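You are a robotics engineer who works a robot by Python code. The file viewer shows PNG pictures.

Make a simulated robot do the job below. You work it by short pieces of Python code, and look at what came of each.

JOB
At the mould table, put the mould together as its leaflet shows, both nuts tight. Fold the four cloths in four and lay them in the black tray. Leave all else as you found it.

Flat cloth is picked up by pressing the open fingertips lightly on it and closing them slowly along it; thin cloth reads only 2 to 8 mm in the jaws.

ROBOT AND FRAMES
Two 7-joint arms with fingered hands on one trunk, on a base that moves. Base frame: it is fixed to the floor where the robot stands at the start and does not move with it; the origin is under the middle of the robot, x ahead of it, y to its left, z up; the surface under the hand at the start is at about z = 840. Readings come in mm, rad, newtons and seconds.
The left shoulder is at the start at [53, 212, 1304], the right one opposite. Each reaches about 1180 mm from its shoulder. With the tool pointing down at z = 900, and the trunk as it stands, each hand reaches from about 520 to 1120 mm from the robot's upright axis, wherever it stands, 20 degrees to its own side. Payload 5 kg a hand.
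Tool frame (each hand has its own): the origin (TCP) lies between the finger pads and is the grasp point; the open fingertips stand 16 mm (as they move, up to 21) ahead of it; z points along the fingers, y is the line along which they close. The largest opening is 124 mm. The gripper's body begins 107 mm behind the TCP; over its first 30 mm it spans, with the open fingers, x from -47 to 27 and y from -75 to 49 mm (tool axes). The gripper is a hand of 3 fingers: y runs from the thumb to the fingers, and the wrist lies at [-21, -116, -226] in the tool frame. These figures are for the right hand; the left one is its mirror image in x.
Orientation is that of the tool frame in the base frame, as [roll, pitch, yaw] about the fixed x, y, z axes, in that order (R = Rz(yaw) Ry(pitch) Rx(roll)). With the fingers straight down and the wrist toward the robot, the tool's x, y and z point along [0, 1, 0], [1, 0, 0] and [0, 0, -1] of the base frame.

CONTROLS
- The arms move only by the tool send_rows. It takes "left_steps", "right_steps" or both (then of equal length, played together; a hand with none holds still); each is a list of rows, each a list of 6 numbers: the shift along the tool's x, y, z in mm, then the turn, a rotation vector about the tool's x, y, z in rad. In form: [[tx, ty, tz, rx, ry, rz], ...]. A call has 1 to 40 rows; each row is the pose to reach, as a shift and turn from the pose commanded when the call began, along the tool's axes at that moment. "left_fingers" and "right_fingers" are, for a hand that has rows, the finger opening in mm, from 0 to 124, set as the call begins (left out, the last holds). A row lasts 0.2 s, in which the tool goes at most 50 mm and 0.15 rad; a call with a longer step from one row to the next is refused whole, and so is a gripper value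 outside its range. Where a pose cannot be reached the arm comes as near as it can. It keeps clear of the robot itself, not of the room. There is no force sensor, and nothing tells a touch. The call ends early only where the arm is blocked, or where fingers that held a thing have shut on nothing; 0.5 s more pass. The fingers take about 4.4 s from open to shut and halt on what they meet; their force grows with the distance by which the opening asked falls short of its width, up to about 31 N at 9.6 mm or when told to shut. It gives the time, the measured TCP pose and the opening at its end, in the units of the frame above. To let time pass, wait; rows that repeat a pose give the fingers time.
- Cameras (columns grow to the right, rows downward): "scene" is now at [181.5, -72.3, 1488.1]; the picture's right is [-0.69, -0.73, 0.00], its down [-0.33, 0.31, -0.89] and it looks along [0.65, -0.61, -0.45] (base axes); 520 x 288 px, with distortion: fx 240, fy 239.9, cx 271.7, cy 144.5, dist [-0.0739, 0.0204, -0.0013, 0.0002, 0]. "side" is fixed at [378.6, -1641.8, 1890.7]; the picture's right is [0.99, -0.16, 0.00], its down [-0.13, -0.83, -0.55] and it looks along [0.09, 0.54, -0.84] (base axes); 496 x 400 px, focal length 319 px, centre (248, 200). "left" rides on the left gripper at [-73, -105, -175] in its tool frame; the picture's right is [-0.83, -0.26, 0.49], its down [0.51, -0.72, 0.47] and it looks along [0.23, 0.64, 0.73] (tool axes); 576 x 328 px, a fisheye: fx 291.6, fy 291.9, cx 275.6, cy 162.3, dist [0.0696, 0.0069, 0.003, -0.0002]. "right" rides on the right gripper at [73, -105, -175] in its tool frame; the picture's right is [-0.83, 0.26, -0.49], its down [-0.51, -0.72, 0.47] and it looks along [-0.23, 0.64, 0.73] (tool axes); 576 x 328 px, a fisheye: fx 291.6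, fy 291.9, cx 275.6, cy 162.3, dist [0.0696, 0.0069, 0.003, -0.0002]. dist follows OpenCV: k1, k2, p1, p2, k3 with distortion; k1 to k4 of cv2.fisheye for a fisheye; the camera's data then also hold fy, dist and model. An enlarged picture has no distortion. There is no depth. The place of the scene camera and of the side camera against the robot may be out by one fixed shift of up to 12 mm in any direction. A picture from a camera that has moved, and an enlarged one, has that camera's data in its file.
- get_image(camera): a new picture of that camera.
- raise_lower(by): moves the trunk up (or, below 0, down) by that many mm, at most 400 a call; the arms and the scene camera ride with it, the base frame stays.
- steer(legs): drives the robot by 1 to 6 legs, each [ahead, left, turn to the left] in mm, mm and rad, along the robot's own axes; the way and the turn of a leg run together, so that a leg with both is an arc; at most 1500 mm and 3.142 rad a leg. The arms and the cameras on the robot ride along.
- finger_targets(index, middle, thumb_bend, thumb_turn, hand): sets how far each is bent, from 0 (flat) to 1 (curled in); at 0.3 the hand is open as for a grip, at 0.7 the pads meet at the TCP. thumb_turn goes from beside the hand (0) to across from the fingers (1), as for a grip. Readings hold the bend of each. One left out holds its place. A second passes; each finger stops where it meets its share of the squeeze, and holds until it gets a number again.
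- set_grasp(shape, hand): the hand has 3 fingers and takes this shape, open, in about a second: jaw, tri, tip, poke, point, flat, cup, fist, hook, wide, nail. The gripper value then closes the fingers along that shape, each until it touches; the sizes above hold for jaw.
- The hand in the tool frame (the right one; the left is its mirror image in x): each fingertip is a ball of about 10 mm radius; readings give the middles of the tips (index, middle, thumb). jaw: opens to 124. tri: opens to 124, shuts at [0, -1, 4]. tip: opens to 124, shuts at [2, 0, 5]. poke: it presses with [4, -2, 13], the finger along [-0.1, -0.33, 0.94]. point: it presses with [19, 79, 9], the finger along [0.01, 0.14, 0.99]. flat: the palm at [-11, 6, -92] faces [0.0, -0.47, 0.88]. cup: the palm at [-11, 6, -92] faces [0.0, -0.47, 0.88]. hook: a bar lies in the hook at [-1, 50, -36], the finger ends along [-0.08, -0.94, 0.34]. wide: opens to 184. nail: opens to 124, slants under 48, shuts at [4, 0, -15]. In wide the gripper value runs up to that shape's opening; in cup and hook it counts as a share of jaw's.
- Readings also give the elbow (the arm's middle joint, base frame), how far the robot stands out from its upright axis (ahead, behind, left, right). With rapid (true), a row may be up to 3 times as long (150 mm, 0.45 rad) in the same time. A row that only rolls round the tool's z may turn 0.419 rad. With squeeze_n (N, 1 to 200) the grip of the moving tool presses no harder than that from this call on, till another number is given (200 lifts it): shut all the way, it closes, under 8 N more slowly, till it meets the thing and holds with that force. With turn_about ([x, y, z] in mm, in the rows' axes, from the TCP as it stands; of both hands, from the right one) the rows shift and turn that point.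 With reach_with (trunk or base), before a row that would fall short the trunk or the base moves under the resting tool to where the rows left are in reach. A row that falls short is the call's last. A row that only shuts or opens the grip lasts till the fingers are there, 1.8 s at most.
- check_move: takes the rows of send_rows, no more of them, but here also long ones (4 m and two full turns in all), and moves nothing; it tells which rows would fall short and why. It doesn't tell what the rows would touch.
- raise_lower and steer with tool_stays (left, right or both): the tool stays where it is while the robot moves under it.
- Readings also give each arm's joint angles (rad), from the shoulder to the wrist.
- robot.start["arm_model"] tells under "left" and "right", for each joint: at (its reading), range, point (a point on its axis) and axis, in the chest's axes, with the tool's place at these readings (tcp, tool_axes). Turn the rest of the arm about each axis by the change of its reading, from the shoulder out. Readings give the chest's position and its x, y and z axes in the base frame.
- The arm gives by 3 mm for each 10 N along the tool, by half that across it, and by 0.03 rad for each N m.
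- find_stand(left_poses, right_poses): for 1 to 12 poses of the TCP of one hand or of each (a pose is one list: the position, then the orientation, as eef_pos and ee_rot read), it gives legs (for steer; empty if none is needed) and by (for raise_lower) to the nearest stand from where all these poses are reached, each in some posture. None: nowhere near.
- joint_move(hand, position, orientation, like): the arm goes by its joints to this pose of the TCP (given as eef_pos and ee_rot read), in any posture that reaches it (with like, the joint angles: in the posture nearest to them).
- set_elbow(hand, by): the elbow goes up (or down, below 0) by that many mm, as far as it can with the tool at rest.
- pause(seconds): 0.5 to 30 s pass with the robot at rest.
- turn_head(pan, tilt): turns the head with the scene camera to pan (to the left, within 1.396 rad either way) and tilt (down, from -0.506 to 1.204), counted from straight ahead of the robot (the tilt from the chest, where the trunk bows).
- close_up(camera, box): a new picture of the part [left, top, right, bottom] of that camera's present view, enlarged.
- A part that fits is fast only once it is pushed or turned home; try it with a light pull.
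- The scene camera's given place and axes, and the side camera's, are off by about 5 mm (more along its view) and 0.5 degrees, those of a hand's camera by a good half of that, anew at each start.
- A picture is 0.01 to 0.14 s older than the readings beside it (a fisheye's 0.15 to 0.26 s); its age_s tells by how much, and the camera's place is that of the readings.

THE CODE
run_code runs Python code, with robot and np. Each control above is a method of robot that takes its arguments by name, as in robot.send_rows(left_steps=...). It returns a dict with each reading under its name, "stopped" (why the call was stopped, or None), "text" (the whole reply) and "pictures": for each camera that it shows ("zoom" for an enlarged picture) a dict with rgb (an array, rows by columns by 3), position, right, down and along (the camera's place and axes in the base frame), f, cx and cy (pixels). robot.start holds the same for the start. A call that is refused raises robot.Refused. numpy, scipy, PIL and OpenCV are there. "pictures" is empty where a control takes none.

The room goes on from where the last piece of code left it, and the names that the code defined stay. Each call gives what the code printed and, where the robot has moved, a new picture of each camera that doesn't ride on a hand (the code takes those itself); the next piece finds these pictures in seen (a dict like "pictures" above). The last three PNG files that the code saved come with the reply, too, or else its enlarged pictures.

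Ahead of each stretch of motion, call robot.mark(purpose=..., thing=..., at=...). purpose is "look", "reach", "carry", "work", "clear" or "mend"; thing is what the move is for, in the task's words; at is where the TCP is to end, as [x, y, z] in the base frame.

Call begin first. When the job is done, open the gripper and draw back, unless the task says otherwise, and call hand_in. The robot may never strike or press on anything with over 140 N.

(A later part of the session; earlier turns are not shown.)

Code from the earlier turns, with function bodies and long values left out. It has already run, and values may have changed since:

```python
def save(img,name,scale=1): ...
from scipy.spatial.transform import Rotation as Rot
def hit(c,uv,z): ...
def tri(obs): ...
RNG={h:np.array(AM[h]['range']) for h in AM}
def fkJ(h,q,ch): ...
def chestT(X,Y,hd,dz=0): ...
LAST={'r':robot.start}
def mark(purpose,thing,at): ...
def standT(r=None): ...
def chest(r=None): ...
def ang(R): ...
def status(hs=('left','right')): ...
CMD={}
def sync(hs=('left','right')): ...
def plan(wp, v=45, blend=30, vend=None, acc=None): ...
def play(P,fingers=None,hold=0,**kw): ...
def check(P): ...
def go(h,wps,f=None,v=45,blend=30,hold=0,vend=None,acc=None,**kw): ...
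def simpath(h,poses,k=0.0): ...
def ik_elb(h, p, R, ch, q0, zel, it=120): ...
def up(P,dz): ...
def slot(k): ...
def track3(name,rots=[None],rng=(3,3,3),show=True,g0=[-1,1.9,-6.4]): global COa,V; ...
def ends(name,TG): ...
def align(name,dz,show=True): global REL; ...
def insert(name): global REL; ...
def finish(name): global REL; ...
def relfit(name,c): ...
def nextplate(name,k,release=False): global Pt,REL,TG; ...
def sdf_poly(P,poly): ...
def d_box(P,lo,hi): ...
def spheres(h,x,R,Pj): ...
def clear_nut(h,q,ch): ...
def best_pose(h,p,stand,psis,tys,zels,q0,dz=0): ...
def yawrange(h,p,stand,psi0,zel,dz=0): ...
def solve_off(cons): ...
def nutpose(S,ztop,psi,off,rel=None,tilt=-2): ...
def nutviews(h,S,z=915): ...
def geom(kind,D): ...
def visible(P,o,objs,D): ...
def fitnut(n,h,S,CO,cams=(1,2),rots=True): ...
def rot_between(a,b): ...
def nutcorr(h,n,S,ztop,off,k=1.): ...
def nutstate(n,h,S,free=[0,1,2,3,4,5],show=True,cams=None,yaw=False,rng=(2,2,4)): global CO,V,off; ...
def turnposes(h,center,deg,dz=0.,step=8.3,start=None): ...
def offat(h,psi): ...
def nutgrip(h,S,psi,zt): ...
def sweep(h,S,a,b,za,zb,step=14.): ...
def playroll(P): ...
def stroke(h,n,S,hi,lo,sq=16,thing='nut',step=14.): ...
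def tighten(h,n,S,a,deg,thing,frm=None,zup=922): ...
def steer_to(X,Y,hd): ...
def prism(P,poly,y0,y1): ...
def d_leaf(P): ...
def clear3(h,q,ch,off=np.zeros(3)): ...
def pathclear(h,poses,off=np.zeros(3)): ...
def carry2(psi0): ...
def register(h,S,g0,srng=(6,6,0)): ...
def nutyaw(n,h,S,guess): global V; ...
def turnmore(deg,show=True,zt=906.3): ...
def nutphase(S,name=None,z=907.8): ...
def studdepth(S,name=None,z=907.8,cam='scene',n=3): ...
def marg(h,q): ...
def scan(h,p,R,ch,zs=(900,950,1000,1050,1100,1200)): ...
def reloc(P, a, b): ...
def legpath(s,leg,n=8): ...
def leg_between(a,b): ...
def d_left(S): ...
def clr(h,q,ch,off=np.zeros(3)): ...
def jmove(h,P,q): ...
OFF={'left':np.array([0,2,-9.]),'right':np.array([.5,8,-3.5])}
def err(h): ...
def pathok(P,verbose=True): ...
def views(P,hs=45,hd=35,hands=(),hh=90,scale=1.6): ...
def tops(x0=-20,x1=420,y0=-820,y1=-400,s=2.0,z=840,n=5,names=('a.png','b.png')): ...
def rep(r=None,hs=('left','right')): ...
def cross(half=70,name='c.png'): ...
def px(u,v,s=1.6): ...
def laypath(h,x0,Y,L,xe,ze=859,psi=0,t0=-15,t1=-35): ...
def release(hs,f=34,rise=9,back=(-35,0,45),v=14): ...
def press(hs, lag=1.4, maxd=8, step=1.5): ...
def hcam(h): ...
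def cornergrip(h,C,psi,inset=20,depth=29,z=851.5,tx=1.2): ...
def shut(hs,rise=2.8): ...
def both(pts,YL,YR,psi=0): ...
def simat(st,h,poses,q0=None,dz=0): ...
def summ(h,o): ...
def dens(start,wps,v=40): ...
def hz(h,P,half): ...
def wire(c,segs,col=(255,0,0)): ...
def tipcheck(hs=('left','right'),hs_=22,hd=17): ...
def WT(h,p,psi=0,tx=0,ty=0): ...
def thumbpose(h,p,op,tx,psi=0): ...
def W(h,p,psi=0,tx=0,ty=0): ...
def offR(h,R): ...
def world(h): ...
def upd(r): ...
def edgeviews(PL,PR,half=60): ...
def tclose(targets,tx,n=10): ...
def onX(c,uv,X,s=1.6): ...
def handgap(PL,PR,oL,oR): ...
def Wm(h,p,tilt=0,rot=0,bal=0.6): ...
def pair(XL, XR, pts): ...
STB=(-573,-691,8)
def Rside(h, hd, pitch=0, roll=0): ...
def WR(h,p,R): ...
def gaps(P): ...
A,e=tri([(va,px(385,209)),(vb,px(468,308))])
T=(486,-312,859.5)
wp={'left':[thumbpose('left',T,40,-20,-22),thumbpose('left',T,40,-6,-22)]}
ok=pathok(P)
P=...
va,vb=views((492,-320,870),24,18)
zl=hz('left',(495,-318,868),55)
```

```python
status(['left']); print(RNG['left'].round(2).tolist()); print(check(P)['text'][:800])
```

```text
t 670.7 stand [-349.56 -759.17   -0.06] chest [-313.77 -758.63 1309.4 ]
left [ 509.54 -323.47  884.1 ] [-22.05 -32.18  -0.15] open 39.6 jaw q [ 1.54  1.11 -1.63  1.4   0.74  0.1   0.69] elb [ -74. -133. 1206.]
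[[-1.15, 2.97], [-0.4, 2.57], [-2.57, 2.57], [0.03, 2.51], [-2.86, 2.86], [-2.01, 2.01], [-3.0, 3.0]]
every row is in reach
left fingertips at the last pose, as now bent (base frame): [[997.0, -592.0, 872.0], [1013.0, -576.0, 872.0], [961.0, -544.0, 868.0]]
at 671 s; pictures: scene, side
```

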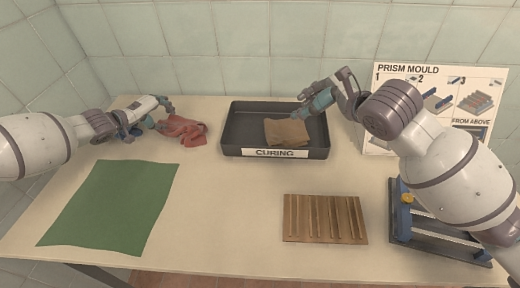

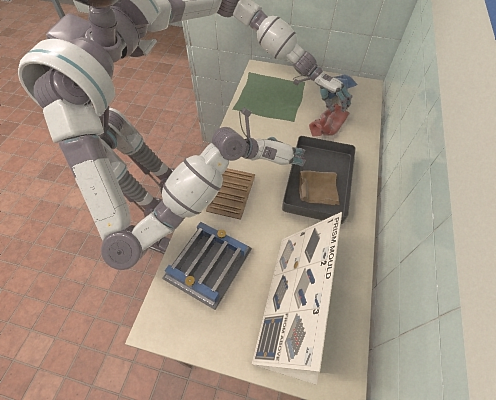

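```python
q=np.array(LAST['r']['left_joint angles']); p,R=CMD['left']; s0=standT()
path=P['left']+dens(P['left'][-1],[thumbpose('left',T,0,-19,-22),W('left',(470,-360,1000),-15,-30),W('left',(400,-560,1260),-8,-45)])
for ze in (1170,1130,1090,1050,1010,970,940):
    q,e,Pj=ik_elb('left',p,R,chest(),q,ze); print(ze,q.round(2),round(e,1),Pj[3].round(),clr('left',q,chest(),OFF['left']))
    o=simat(s0,'left',path,q); summ('left',o[:len(P['left'])]); summ('left',o)
```

```text
1170 [ 1.35  1.11 -1.36  1.4  -0.39  0.08  1.72] 0.0 [ -88. -134. 1173.] {'leaf': 679, 'back': 185, 'left': 150, 'table': 27}
  left err 12.0 marg 0.01 joint 3 row 15 / 17 {'leaf': 663, 'back': 153, 'left': 149, 'table': 28} elb [  47. -213. 1358.] q [ 2.18  0.82 -2.56  1.29 -0.33  0.17  2.26]
  left err 12.0 marg 0.01 joint 3 row 15 / 33 {'leaf': 508, 'back': 153, 'left': 137, 'table': 28} elb [ -73. -167. 1496.] q [ 2.75  0.97 -2.44  2.25  0.13 -0.9   1.94]
1130 [ 1.14  1.07 -1.03  1.4  -1.19  0.17  2.4 ] 0.0 [-105. -142. 1130.] {'leaf': 679, 'back': 185, 'left': 158, 'table': 27}
  left err 0.0 marg 0.02 joint 7 row 16 / 17 {'leaf': 667, 'back': 156, 'left': 154, 'table': 28} elb [ -24. -163. 1204.] q [ 1.56  1.   -1.47  1.29 -1.59  0.56  2.98]
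  left err 47.5 marg 0.01 joint 7 row 19 / 33 {'leaf': 495, 'back': 156, 'left': 148, 'table': -2} elb [   7. -549.  929.] q [ 0.96 -0.01  0.11  2.26 -2.85  1.44  2.99]
1090 [ 0.98  1.   -0.77  1.4  -1.43  0.27  2.53] 0.0 [-116. -156. 1090.] {'leaf': 679, 'back': 185, 'left': 172, 'table': 27}
  left err 0.0 marg 0.05 joint 7 row 16 / 17 {'leaf': 667, 'back': 156, 'left': 168, 'table': 28} elb [ -40. -177. 1134.] q [ 1.28  0.95 -0.99  1.29 -1.79  0.75  2.95]
  left err 42.1 marg 0.01 joint 7 row 20 / 33 {'leaf': 495, 'back': 156, 'left': 161, 'table': -2} elb [   7. -549.  929.] q [ 0.96 -0.01  0.11  2.26 -2.85  1.44  2.99]
1050 [ 0.87  0.92 -0.54  1.4  -1.58  0.39  2.55] 0.0 [-124. -177. 1050.] {'leaf': 679, 'back': 185, 'left': 193, 'table': 27}
  left err 0.0 marg 0.1 joint 7 row 16 / 17 {'leaf': 667, 'back': 156, 'left': 189, 'table': 28} elb [ -45. -194. 1095.] q [ 1.15  0.88 -0.75  1.29 -1.9   0.85  2.91]
  left err 42.1 marg 0.01 joint 7 row 20 / 33 {'leaf': 495, 'back': 156, 'left': 175, 'table': -2} elb [   7. -549.  929.] q [ 0.96 -0.01  0.11  2.26 -2.85  1.44  2.99]
1010 [ 0.79  0.82 -0.34  1.4  -1.7   0.51  2.53] 0.0 [-127. -206. 1010.] {'leaf': 679, 'back': 185, 'left': 220, 'table': 27}
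  left err 0.0 marg 0.14 joint 7 row 16 / 17 {'leaf': 667, 'back': 156, 'left': 216, 'table': 28} elb [ -47. -215. 1061.] q [ 1.06  0.81 -0.56  1.29 -2.    0.94  2.86]
  left err 42.1 marg 0.01 joint 7 row 21 / 33 {'leaf': 495, 'back': 156, 'left': 195, 'table': -2} elb [   7. -549.  929.] q [ 0.96 -0.01  0.11  2.26 -2.85  1.44  2.99]
970 [ 0.75  0.69 -0.14  1.4  -1.82  0.65  2.48] 0.0 [-125. -246.  970.] {'leaf': 679, 'back': 185, 'left': 237, 'table': 27}
  left err 0.0 marg 0.21 joint 7 row 16 / 17 {'leaf': 667, 'back': 156, 'left': 237, 'table': 28} elb [ -45. -243. 1027.] q [ 1.    0.72 -0.37  1.29 -2.1   1.04  2.8 ]
  left err 42.1 marg 0.01 joint 7 row 22 / 33 {'leaf': 495, 'back': 156, 'left': 232, 'table': -2} elb [   7. -549.  929.] q [ 0.96 -0.01  0.11  2.26 -2.85  1.44  2.99]
940 [ 0.74  0.57  0.02  1.4  -1.92  0.77  2.42] 0.0 [-116. -289.  940.] {'leaf': 679, 'back': 185, 'left': 238, 'table': 27}
  left err 0.0 marg 0.27 joint 7 row 16 / 17 {'leaf': 667, 'back': 156, 'left': 238, 'table': 28} elb [ -40. -275. 1000.] q [ 0.96  0.62 -0.2   1.29 -2.21  1.13  2.73]
  left err 42.1 marg 0.01 joint 7 row 23 / 33 {'leaf': 495, 'back': 156, 'left': 238, 'table': -2} elb [   7. -549.  929.] q [ 0.96 -0.01  0.11  2.26 -2.85  1.44  2.99]
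at 671 s; pictures: none, as the robot has not moved
```

```python
q0=np.array(LAST['r']['left_joint angles']); ch=chest()
for psi in (-22,-16,-10):
    tgt=thumbpose('left',T,40,-6,psi)
    qn,e,Pj=ik_elb('left',*tgt,ch,np.array([1.5,1.0,-1.45,1.3,1.4,-0.55,0.0]),1200); print(psi,qn.round(2),round(e,1))
    x0,R0_,_,_=fkJ('left',q0,ch); dR=CMD['left'][1]@R0_.T
    poses=[]
    for t in np.linspace(0,1,13)[1:]:
        s=3*t*t-2*t**3
        x,Rx,_,_=fkJ('left',q0+(qn-q0)*s,ch); Rx=Rot.from_rotvec(Rot.from_matrix(dR).as_rotvec()*(1-s)).as_matrix()@Rx
        poses.append(WR('left',np.array(T)-Rx@[0,-31,3.5],Rx))
    print([ang(p[1]).round(0).tolist() for p in poses[::3]])
    o=simat(s0,'left',poses); summ('left',o); print([oo[0][4:].round(2).tolist() for oo in o[::2]])
    o2=simat(s0,'left',dens(poses[-1],[thumbpose('left',T,0,-19,psi),W('left',(470,-360,1000),-10,-25),W('left',(400,-560,1260),-8,-45)]),o[-1][0]); summ('left',o2)
    if psi==-16: Pt=poses
```

```text
-22 [ 1.56  0.99 -1.46  1.28  1.55 -0.57 -0.16] 0.0
[[-21.0, -32.0, 0.0], [-17.0, -27.0, 2.0], [-16.0, -17.0, 4.0], [-20.0, -8.0, 1.0]]
  left err 0.0 marg 0.78 joint 3 row 8 / 12 {'leaf': 654, 'back': 156, 'left': 148, 'table': 28} elb [ -11. -164. 1242.] q [ 1.74  1.   -1.75  1.29  1.68 -0.46 -0.17]
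[[0.75, 0.08, 0.67], [0.74, -0.07, 0.62], [0.76, -0.22, 0.61], [1.01, -0.31, 0.45], [1.41, -0.37, 0.12], [1.65, -0.45, -0.13]]
  left err 0.0 marg 0.26 joint 4 row 15 / 16 {'leaf': 508, 'back': 162, 'left': 121, 'table': 32} elb [ -57. -132. 1263.] q [ 1.71  1.12 -1.22  2.25  0.3  -1.03  1.27]
-16 [ 1.56  1.   -1.46  1.32  1.37 -0.57  0.08] 0.0
[[-22.0, -32.0, 0.0], [-17.0, -27.0, 2.0], [-13.0, -17.0, 2.0], [-15.0, -8.0, 1.0]]
  left err 0.0 marg 0.84 joint 3 row 10 / 12 {'leaf': 651, 'back': 154, 'left': 148, 'table': 28} elb [ -15. -162. 1239.] q [ 1.72  1.01 -1.72  1.33  1.46 -0.47  0.11]
[[0.75, 0.08, 0.67], [0.75, -0.05, 0.63], [0.76, -0.21, 0.64], [0.94, -0.32, 0.54], [1.23, -0.4, 0.32], [1.43, -0.46, 0.14]]
  left err 0.0 marg 0.26 joint 4 row 15 / 16 {'leaf': 508, 'back': 161, 'left': 122, 'table': 32} elb [ -55. -134. 1248.] q [ 1.63  1.11 -1.13  2.25  0.3  -1.04  1.23]
-10 [ 1.56  1.01 -1.46  1.35  1.2  -0.59  0.31] 0.0
[[-22.0, -32.0, 0.0], [-16.0, -27.0, 1.0], [-11.0, -17.0, 1.0], [-10.0, -8.0, 0.0]]
  left err 0.0 marg 0.92 joint 3 row 11 / 12 {'leaf': 643, 'back': 153, 'left': 148, 'table': 28} elb [ -20. -160. 1228.] q [ 1.67  1.02 -1.65  1.36  1.24 -0.52  0.36]
[[0.75, 0.08, 0.67], [0.76, -0.05, 0.64], [0.76, -0.21, 0.66], [0.89, -0.34, 0.61], [1.08, -0.44, 0.48], [1.22, -0.51, 0.38]]
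  left err 0.0 marg 0.26 joint 4 row 15 / 16 {'leaf': 508, 'back': 160, 'left': 121, 'table': 32} elb [ -56. -133. 1253.] q [ 1.66  1.11 -1.16  2.25  0.3  -1.03  1.25]
at 671 s; pictures: none, as the robot has not moved
```

```python
poses=[]
for i,(p,Rx) in enumerate(Pt):
    op=max(27,40-5*(i+1)); poses.append(WR('left',np.array(T)-Rx@[0,-(op/2+11),3.5],Rx))
mark('reach','red cloth, top corner',poses[-1][0])
r=play({'left':poses},{'left':27}); rep(hs=['left']); status(['left'])
va,vb=views((500,-320,865),24,18)
zl=hz('left',(500,-318,865),55); save(zl['rgb'],'c.png',1.6)
```

```text
l t 673.5 w [ 509.5 -319.1  866. ] err [ 0.4 -0.5  0.4] tilt [-16.   -6.1   0.1] op 26.7 [[-7.7, 23.4, 4.8], [14.8, 23.8, 4.2], [0.2, -24.2, 2.8]]
t 673.5 stand [-349.56 -759.17   -0.18] chest [-313.94 -758.49 1309.4 ]
left [ 509.6  -321.14  873.2 ] [-16.04  -6.11   0.11] open 26.7 jaw q [ 1.7   1.01 -1.68  1.34  1.43 -0.49  0.12] elb [ -23. -159. 1232.]
at 673 s; pictures: scene, side, a.png, b.png, c.png
```

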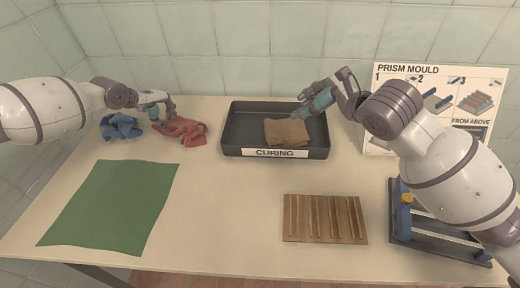

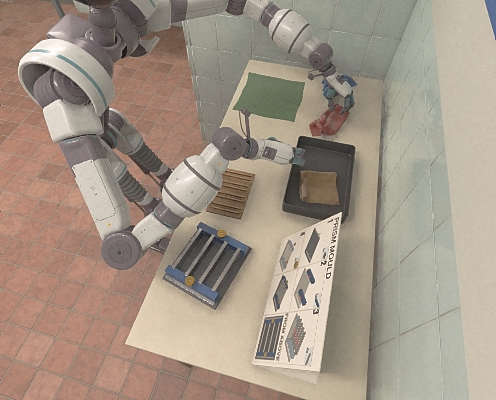

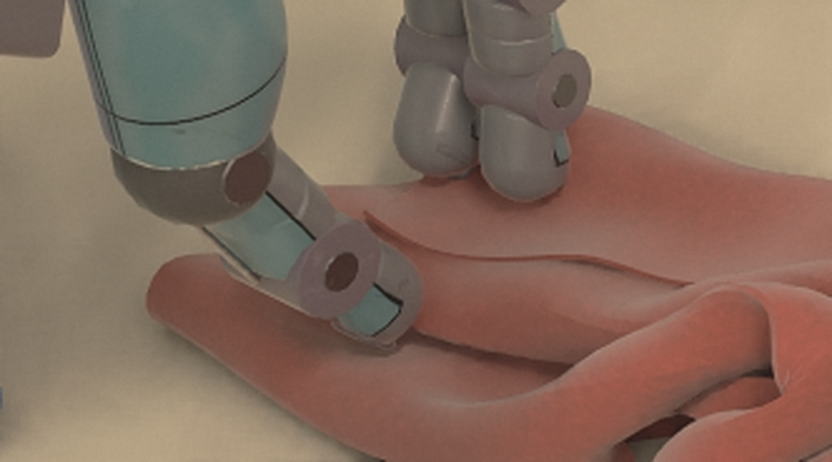

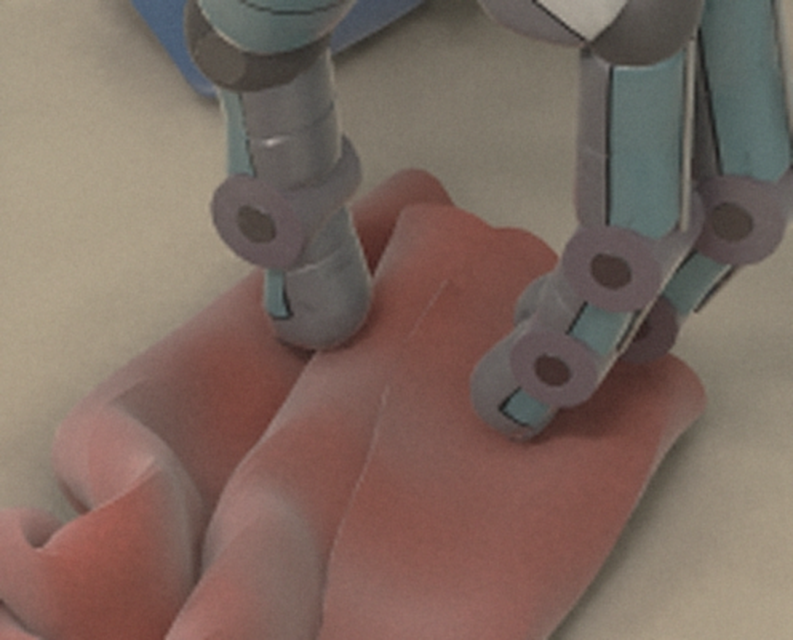

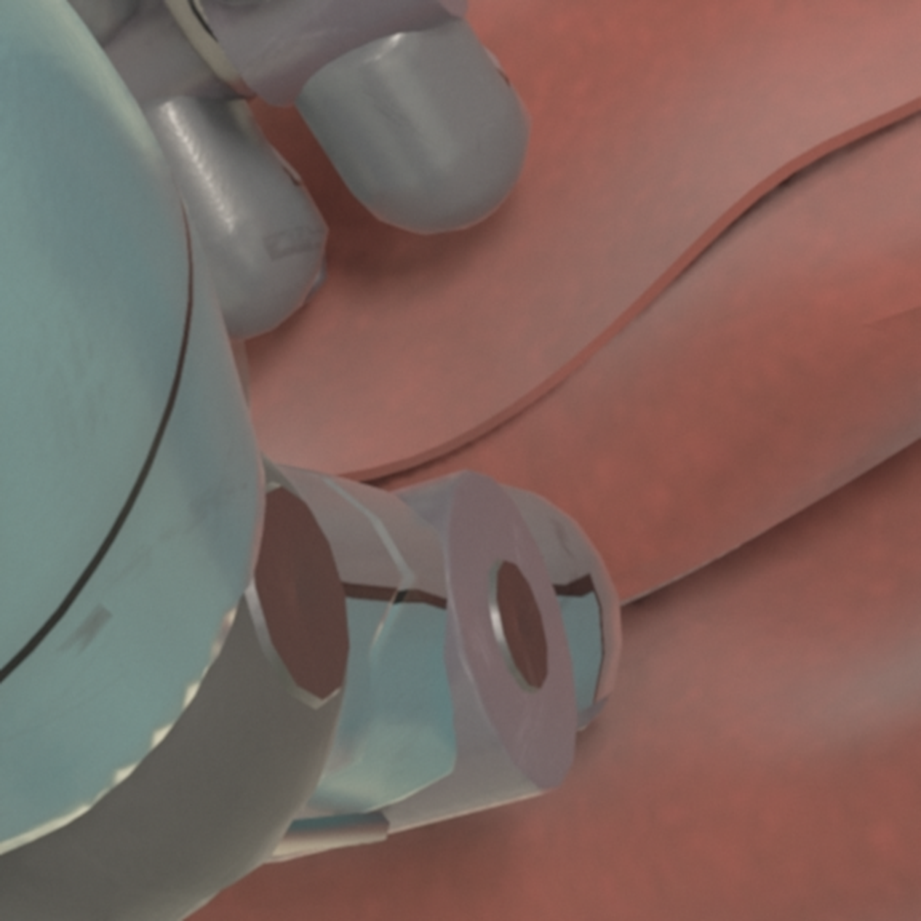

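```python
mark('work','red cloth, pinch the top corner',thumbpose('left',T,0,-12,-16)[0])
n=7; P={'left':[thumbpose('left',(486,-312,859.2),27-31*min(1,(i+1)/6),-6-4*((i+1)/n)**1.5,-16) for i in range(n)]}
r=play(P,{'left':0}); rep(hs=['left'])
if r['left_opening']>8: r=play({'left':[CMD['left']]}); rep(hs=['left'])
va,vb=views((500,-320,865),24,18)
zl=hz('left',(500,-318,865),55); save(zl['rgb'],'c.png',1.6)
```

```text
l t 675.3 w [ 493.8 -314.5  864.5] err [-0.2 -0.2  0.3] tilt [-16.  -10.   -0.1] op 0.0 [[-9.4, 6.5, 5.2], [15.8, 3.2, 5.8], [0.1, -8.5, 5.9]]
at 676 s; pictures: scene, side, a.png, b.png, c.png
```

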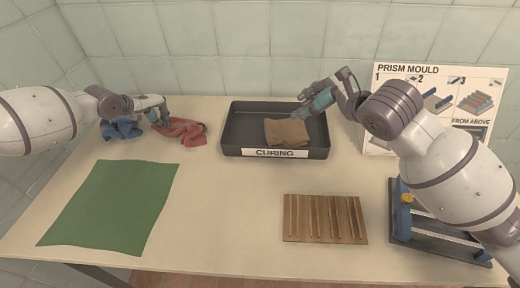

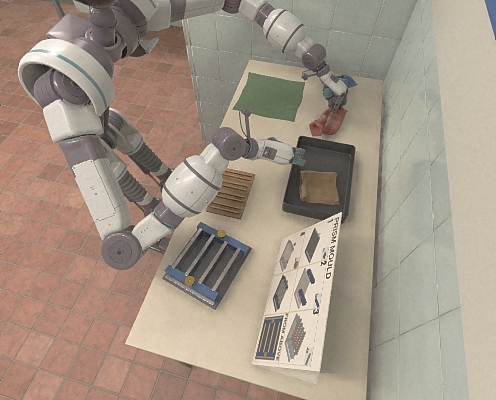

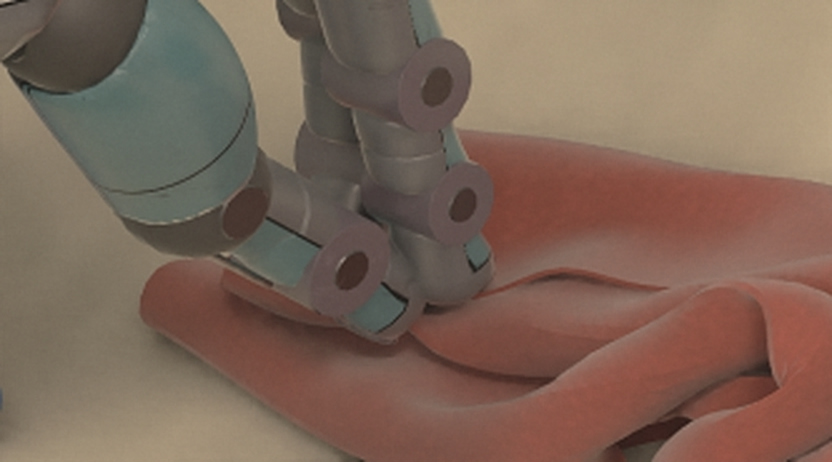

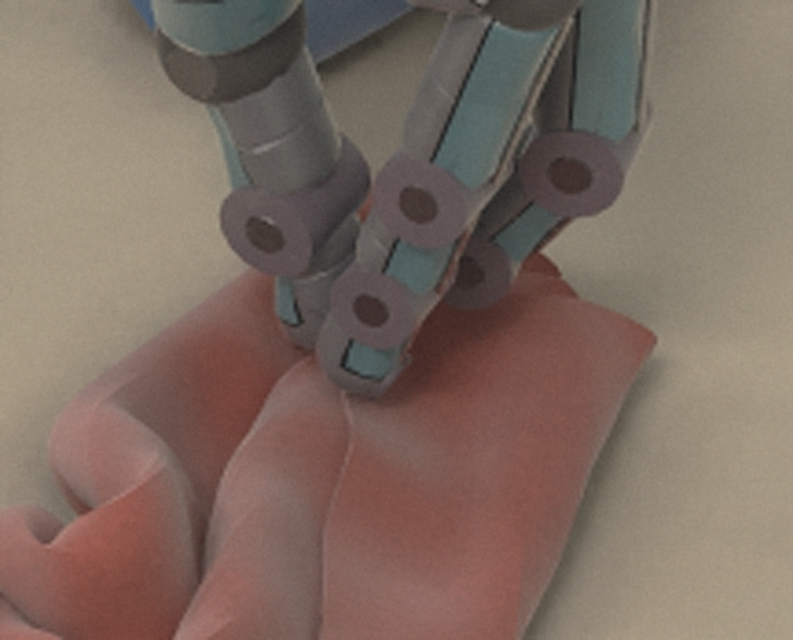

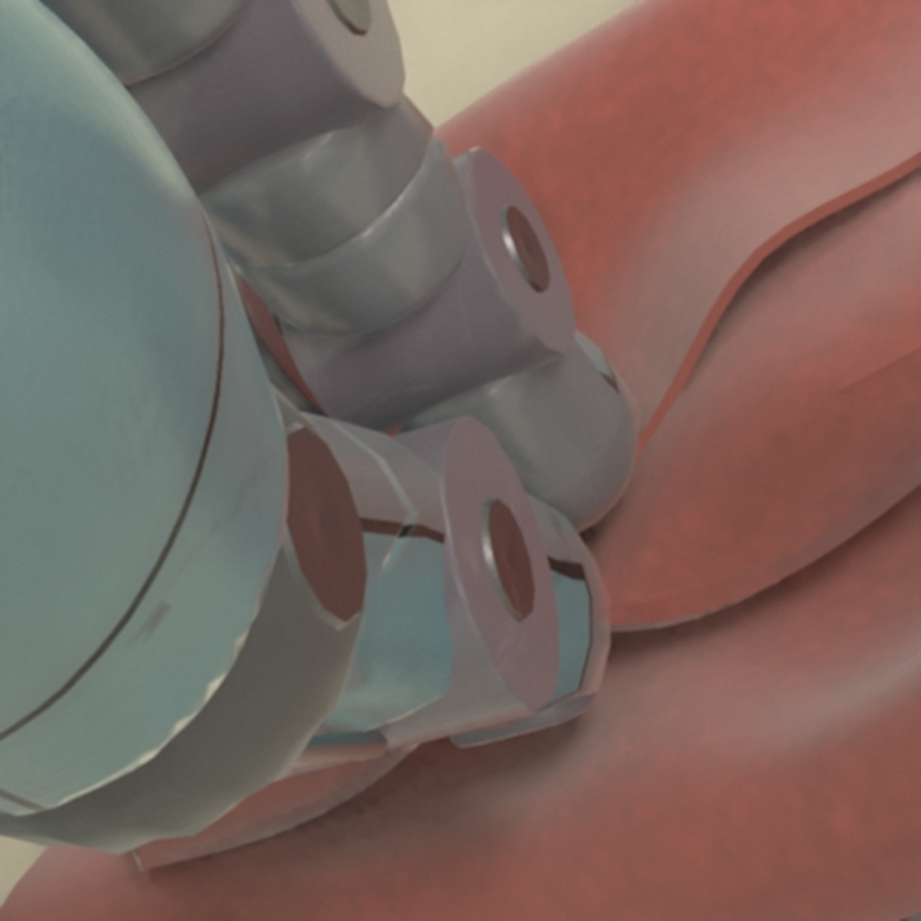

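```python
mark('carry','red cloth',world('left')+[0,-10,40])
r=go('left',[W('left',(490,-322,905),-14,-10)],v=20); rep(hs=['left'])
va,vb=views((490,-340,880),34,24)
zl=hz('left',(495,-330,885),70); save(zl['rgb'],'c.png',1.6)
```

```text
l t 676.9 w [ 490.7 -322.5  905.7] err [ 0.7 -0.5  0.7] tilt [-14.3 -10.   -0.1] op 0.0 [[-9.5, 6.0, 4.7], [15.8, 3.4, 4.1], [1.1, -6.3, 3.6]]
at 678 s; pictures: scene, side, a.png, b.png, c.png
```

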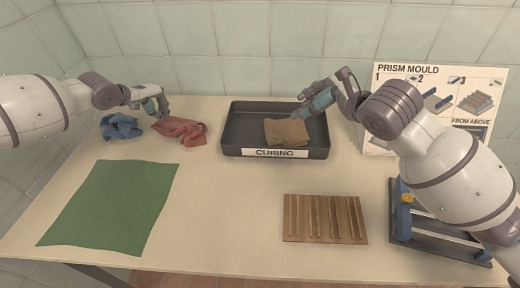

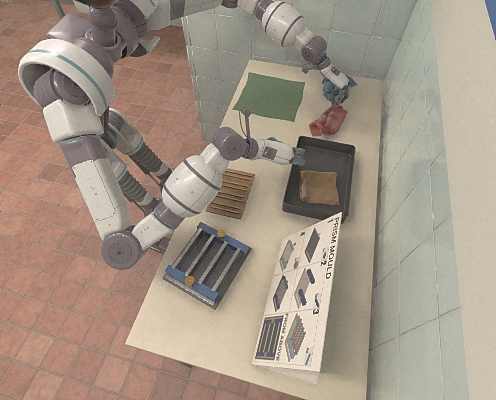

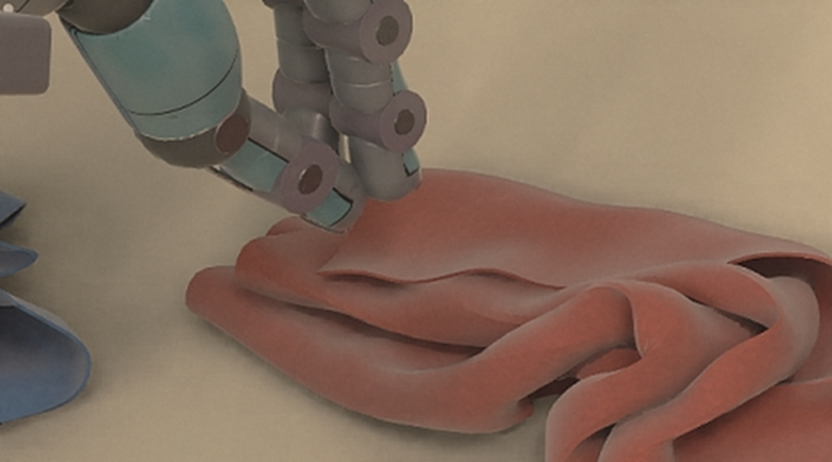

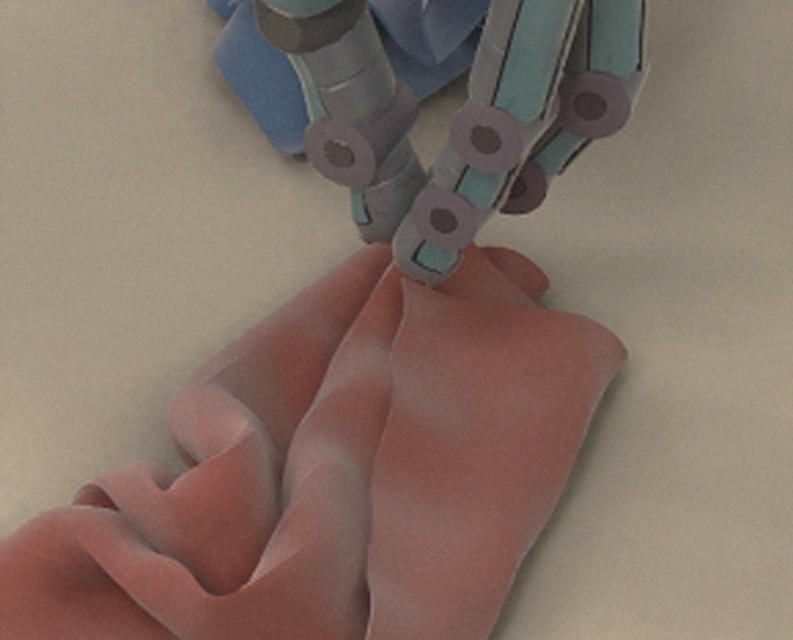

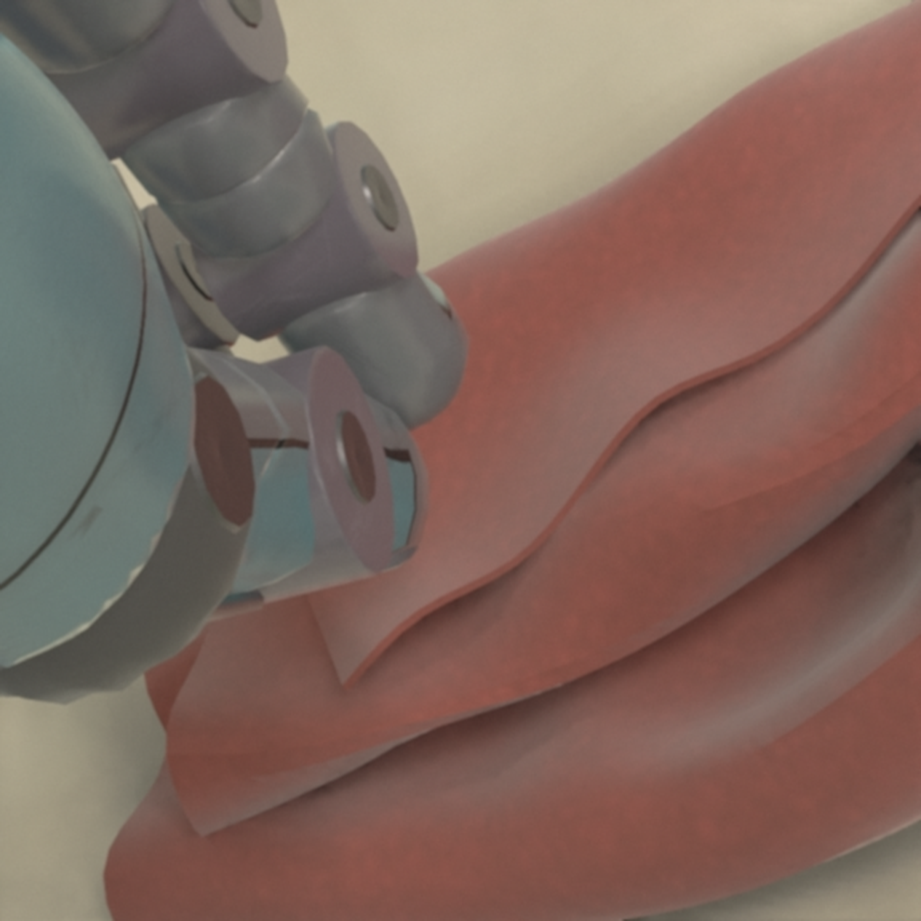

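```python
mark('mend','red cloth, pinch corner and roll',(499,-327,860))
P=plan({'left':[W('left',(496,-326,893),-14,-6),W('left',(498,-327,880),-14,-5),W('left',(499,-327,860.5),-14,-5)]},v=5,blend=5)
print(len(P['left']))
r=play(P,{'left':46}); rep(hs=['left'])
va,vb=views((495,-330,865),28,20)
```

```text
13
l t 681.4 w [ 499.5 -327.4  862. ] err [ 0.5 -0.4  1.5] tilt [-13.9  -5.    0. ] op 47.0 [[-7.8, 33.3, 4.7], [15.1, 32.6, 5.1], [-0.3, -33.6, 2.8]]
at 681 s; pictures: scene, side, a.png, b.png
```

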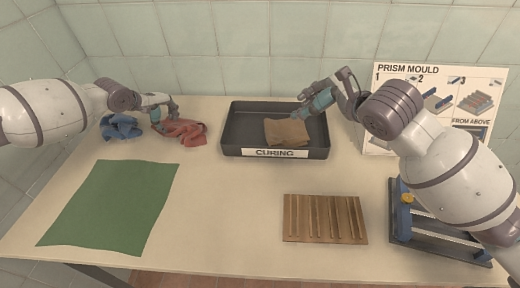

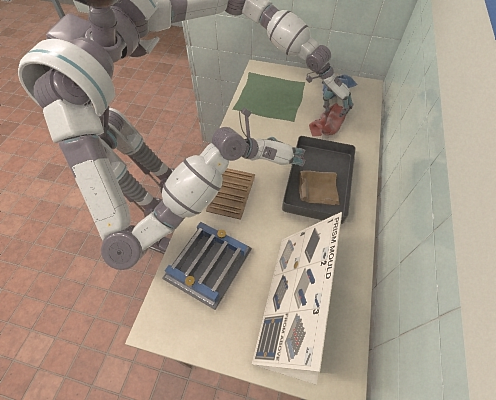

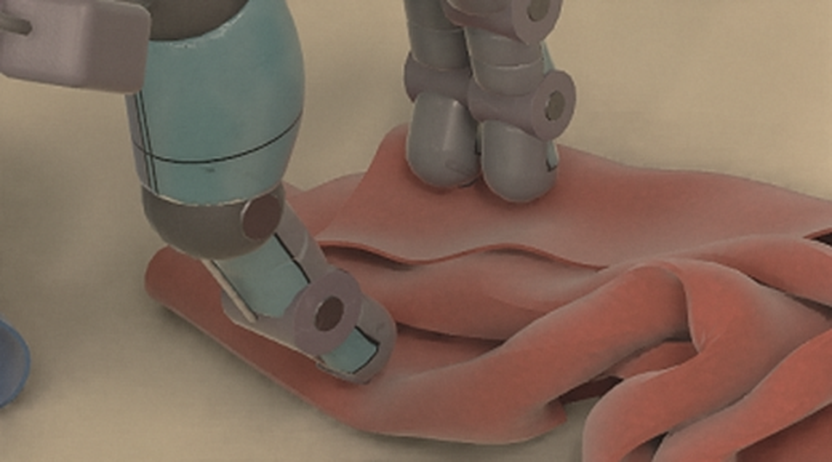

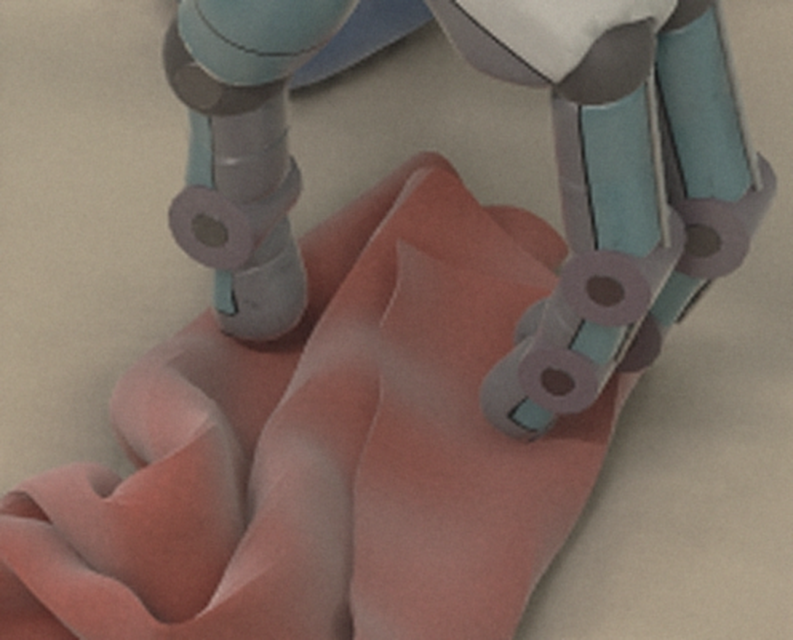

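```python
mark('work','red cloth, pinch',(499,-327,859))
r=play({'left':[up(CMD['left'],-1.0)]*9},{'left':0}); rep(hs=['left'])
if r['left_opening']>10: r=play({'left':[CMD['left']]}); rep(hs=['left'])
mark('carry','red cloth, lift it to hang',(480,-345,930))
r=go('left',[W('left',(485,-345,930),-12,-10)],v=25); rep(hs=['left'])
va,vb=views((490,-360,890),40,28)
```

```text
l t 683.7 w [ 499.5 -327.6  861.1] err [ 0.5 -0.6  1.6] tilt [-13.9  -5.    0. ] op 0.0 [[-7.5, 9.9, 5.1], [14.9, 6.3, 4.7], [-0.2, -12.6, 4.1]]
l t 685.6 w [ 484.8 -345.2  930.7] err [-0.2 -0.2  0.7] tilt [-12.   -9.6   0.1] op 0.0 [[-8.1, 7.2, 5.5], [18.9, 1.3, 3.9], [0.7, -11.2, 3.6]]
at 686 s; pictures: scene, side, a.png, b.png
```

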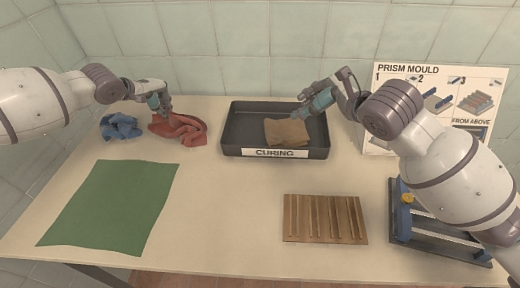

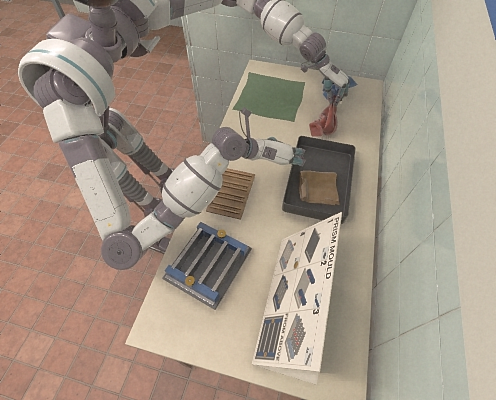

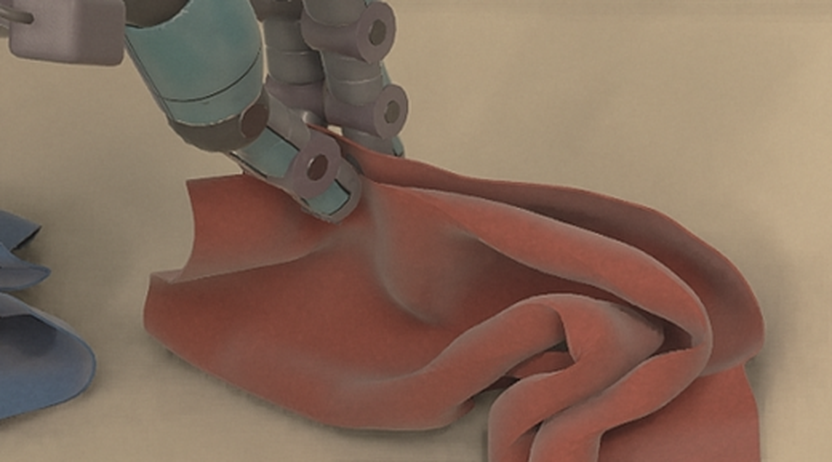

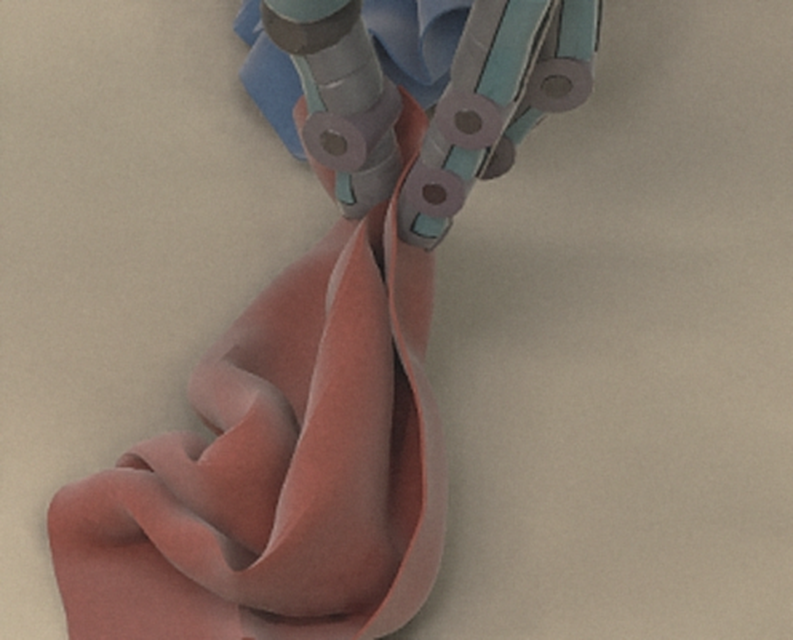

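```python
wp={'left':[W('left',(470,-385,1050),-10,-22),W('left',(450,-520,1200),-8,-38),W('left',(450,-620,1255),-8,-45)]}
P=plan(wp,v=45); ok=pathok(P); g=gaps(P); print(ok,min(g))
print(reloc(wp['left'][-1],standT(),STB)[0], reloc(CMD['right'],standT(),STB)[0])
wp={'left':[W('left',(470,-385,1050),-10,-22),W('left',(450,-460,1200),-8,-38),W('left',(445,-600,1270),-8,-45)]}
P=plan(wp,v=45); ok=pathok(P); g=gaps(P); print(ok,min(g))
leg=steer_to(*STB); print(leg)
for s in legpath(standT(),leg,4): print(np.round(s), reloc(wp['left'][-1],standT(),s)[0].round(), reloc(CMD['right'],standT(),s)[0].round(), clr('left',simpath('left',P['left'])[-1][0],chestT(*s),OFF['left']))
```

```text
left 12 rows {'leaf': 442, 'back': 191, 'left': 128, 'table': 112} err 0.0 marg 0.39 elb [  11. -180. 1268.] q [ 1.8   0.94 -1.33  2.12  0.25 -1.07  1.31]
True 155
[ 199.83 -441.43 1259.05] [ 126.04 -639.95 1068.5 ]
left 12 rows {'leaf': 466, 'back': 191, 'left': 124, 'table': 112} err 0.0 marg 0.38 elb [  -4. -167. 1277.] q [ 1.82  0.98 -1.32  2.13  0.3  -1.04  1.29]
True 178
[-218.3240594635364, 83.26735931684107, 0.1427001221297107]
[-405. -739.    2.] [ 385. -554. 1274.] [ 296. -763. 1069.] {'leaf': 519, 'back': 321, 'left': 153, 'table': 388}
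[-460. -721.    4.] [ 322. -508. 1274.] [ 241. -720. 1068.] {'leaf': 579, 'back': 383, 'left': 124, 'table': 398}
[-516. -705.    6.] [ 258. -464. 1274.] [ 184. -679. 1068.] {'leaf': 640, 'back': 448, 'left': 97, 'table': 410}
[-573. -691.    8.] [ 192. -422. 1274.] [ 126. -640. 1069.] {'leaf': 704, 'back': 513, 'left': 73, 'table': 410}
at 686 s; pictures: scene, side
```

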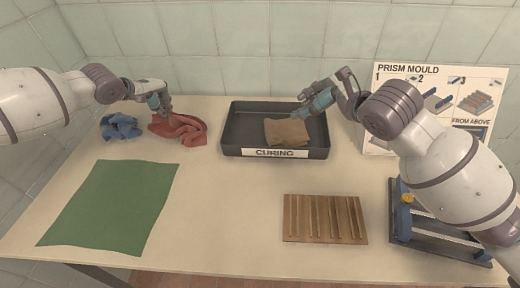

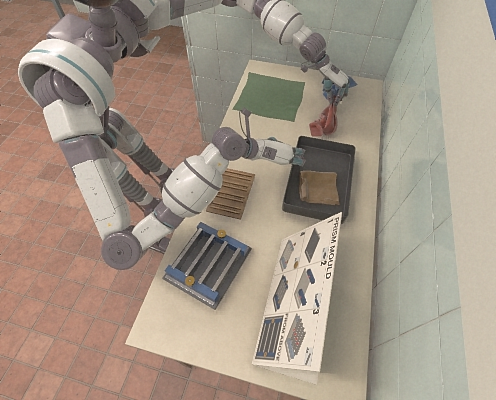

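```python
wp={'left':[W('left',(470,-385,1050),-10,-22),W('left',(452,-460,1210),-8,-38),W('left',(445,-655,1265),-8,-45)]}
P=plan(wp,v=42); ok=pathok(P); g=gaps(P); print(ok,min(g))
if ok:
    mark('carry','red cloth, hanging, to the clear part of the table',(200,-477,1265))
    r=play(P); rep()
    if not r['stopped']:
        r=upd(robot.steer(legs=[steer_to(*STB)])); sync(); print(r['stopped']); status()
        va,vb=views((200,-477,1060),90,75)
```

```text
left 14 rows {'leaf': 415, 'back': 191, 'left': 124, 'table': 111} err 0.0 marg 0.39 elb [  36. -202. 1272.] q [ 1.82  0.87 -1.33  2.13  0.25 -1.14  1.32]
True 126
l t 689.0 w [ 445.5 -655.9 1265.2] err [ 0.5 -0.9  0.2] tilt [ -7.9 -44.8   0.1] op 0.0 [[-10.6, 6.9, 6.2], [16.0, -0.1, 3.5], [-0.2, -9.3, 4.5]]
r t 689.0 w [ 350.3 -800.2 1064.9] err [ 0.3 -0.2 -0.1] tilt [-18.   0.  50.] op 47.7 [[8.0, 34.5, 5.8], [-16.1, 34.3, 4.7], [0.8, -35.9, 3.8]]
None
t 691.7 stand [-584.78 -694.22    8.19] chest [-545.28 -689.73 1310.3 ]
left [ 193.86 -484.23 1269.  ] [ -0.05 -44.78   0.04] open 0.0 jaw q [ 1.82  0.87 -1.33  2.12  0.26 -1.14  1.32] elb [-276.  -90. 1273.]
right [ 119.17 -646.59 1067.7 ] [-10.13   0.1   50.02] open 47.7 jaw q [ 0.93  0.69 -0.6   2.18  0.56 -1.15  1.58] elb [ -229. -1151.   997.]
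at 693 s; pictures: scene, side, a.png, b.png
```

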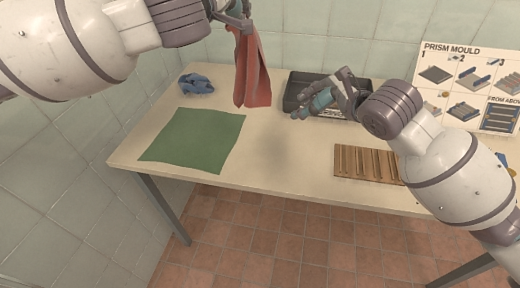

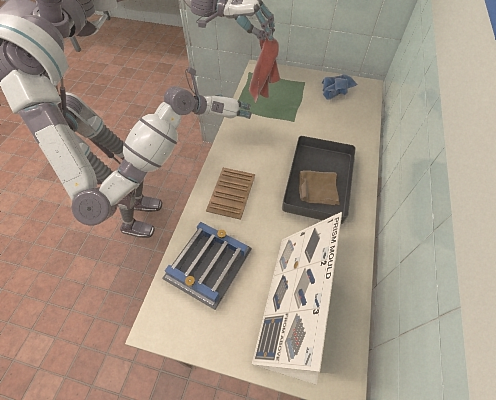

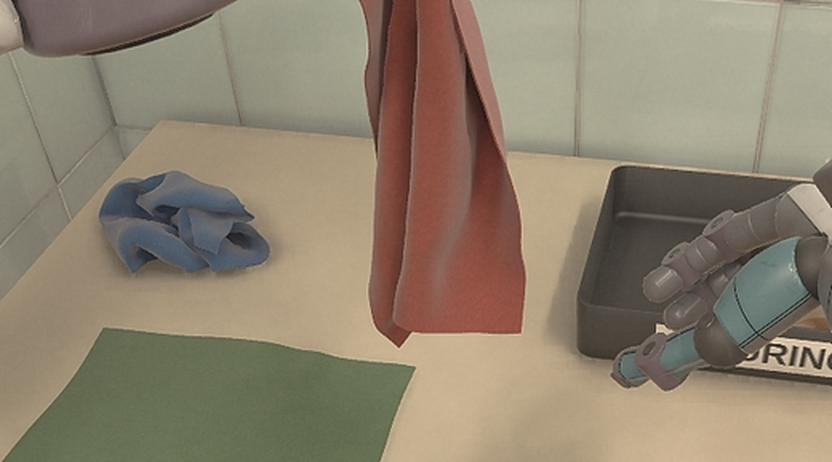

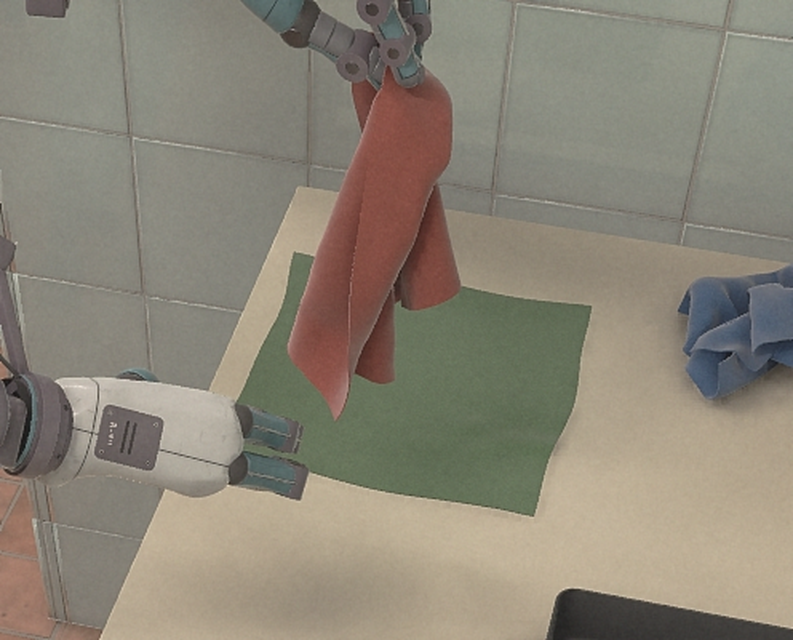

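```python
B,e=tri([(va,px(522,333)),(vb,px(337,418))]); print('B',B.round(1),e.round(1))
print('bottom fold',tri([(va,px(400,331)),(vb,px(289,352))]))
print('low corner',tri([(va,px(400,348)),(vb,px(393,383))]))
va,vb=views(B+[0,20,30],30,26)
zr=hz('right',B+[0,20,30],80); save(zr['rgb'],'c.png',1.6)
```

```text
B [ 170.5 -549.4 1016.1] [2.5 2.5]
bottom fold (array([ 122.12, -488.89, 1034.29]), array([9.09, 9.09]))
low corner (array([ 192.98, -453.43,  975.24]), array([5.6, 5.6]))
at 697 s; pictures: a.png, b.png, c.png
```

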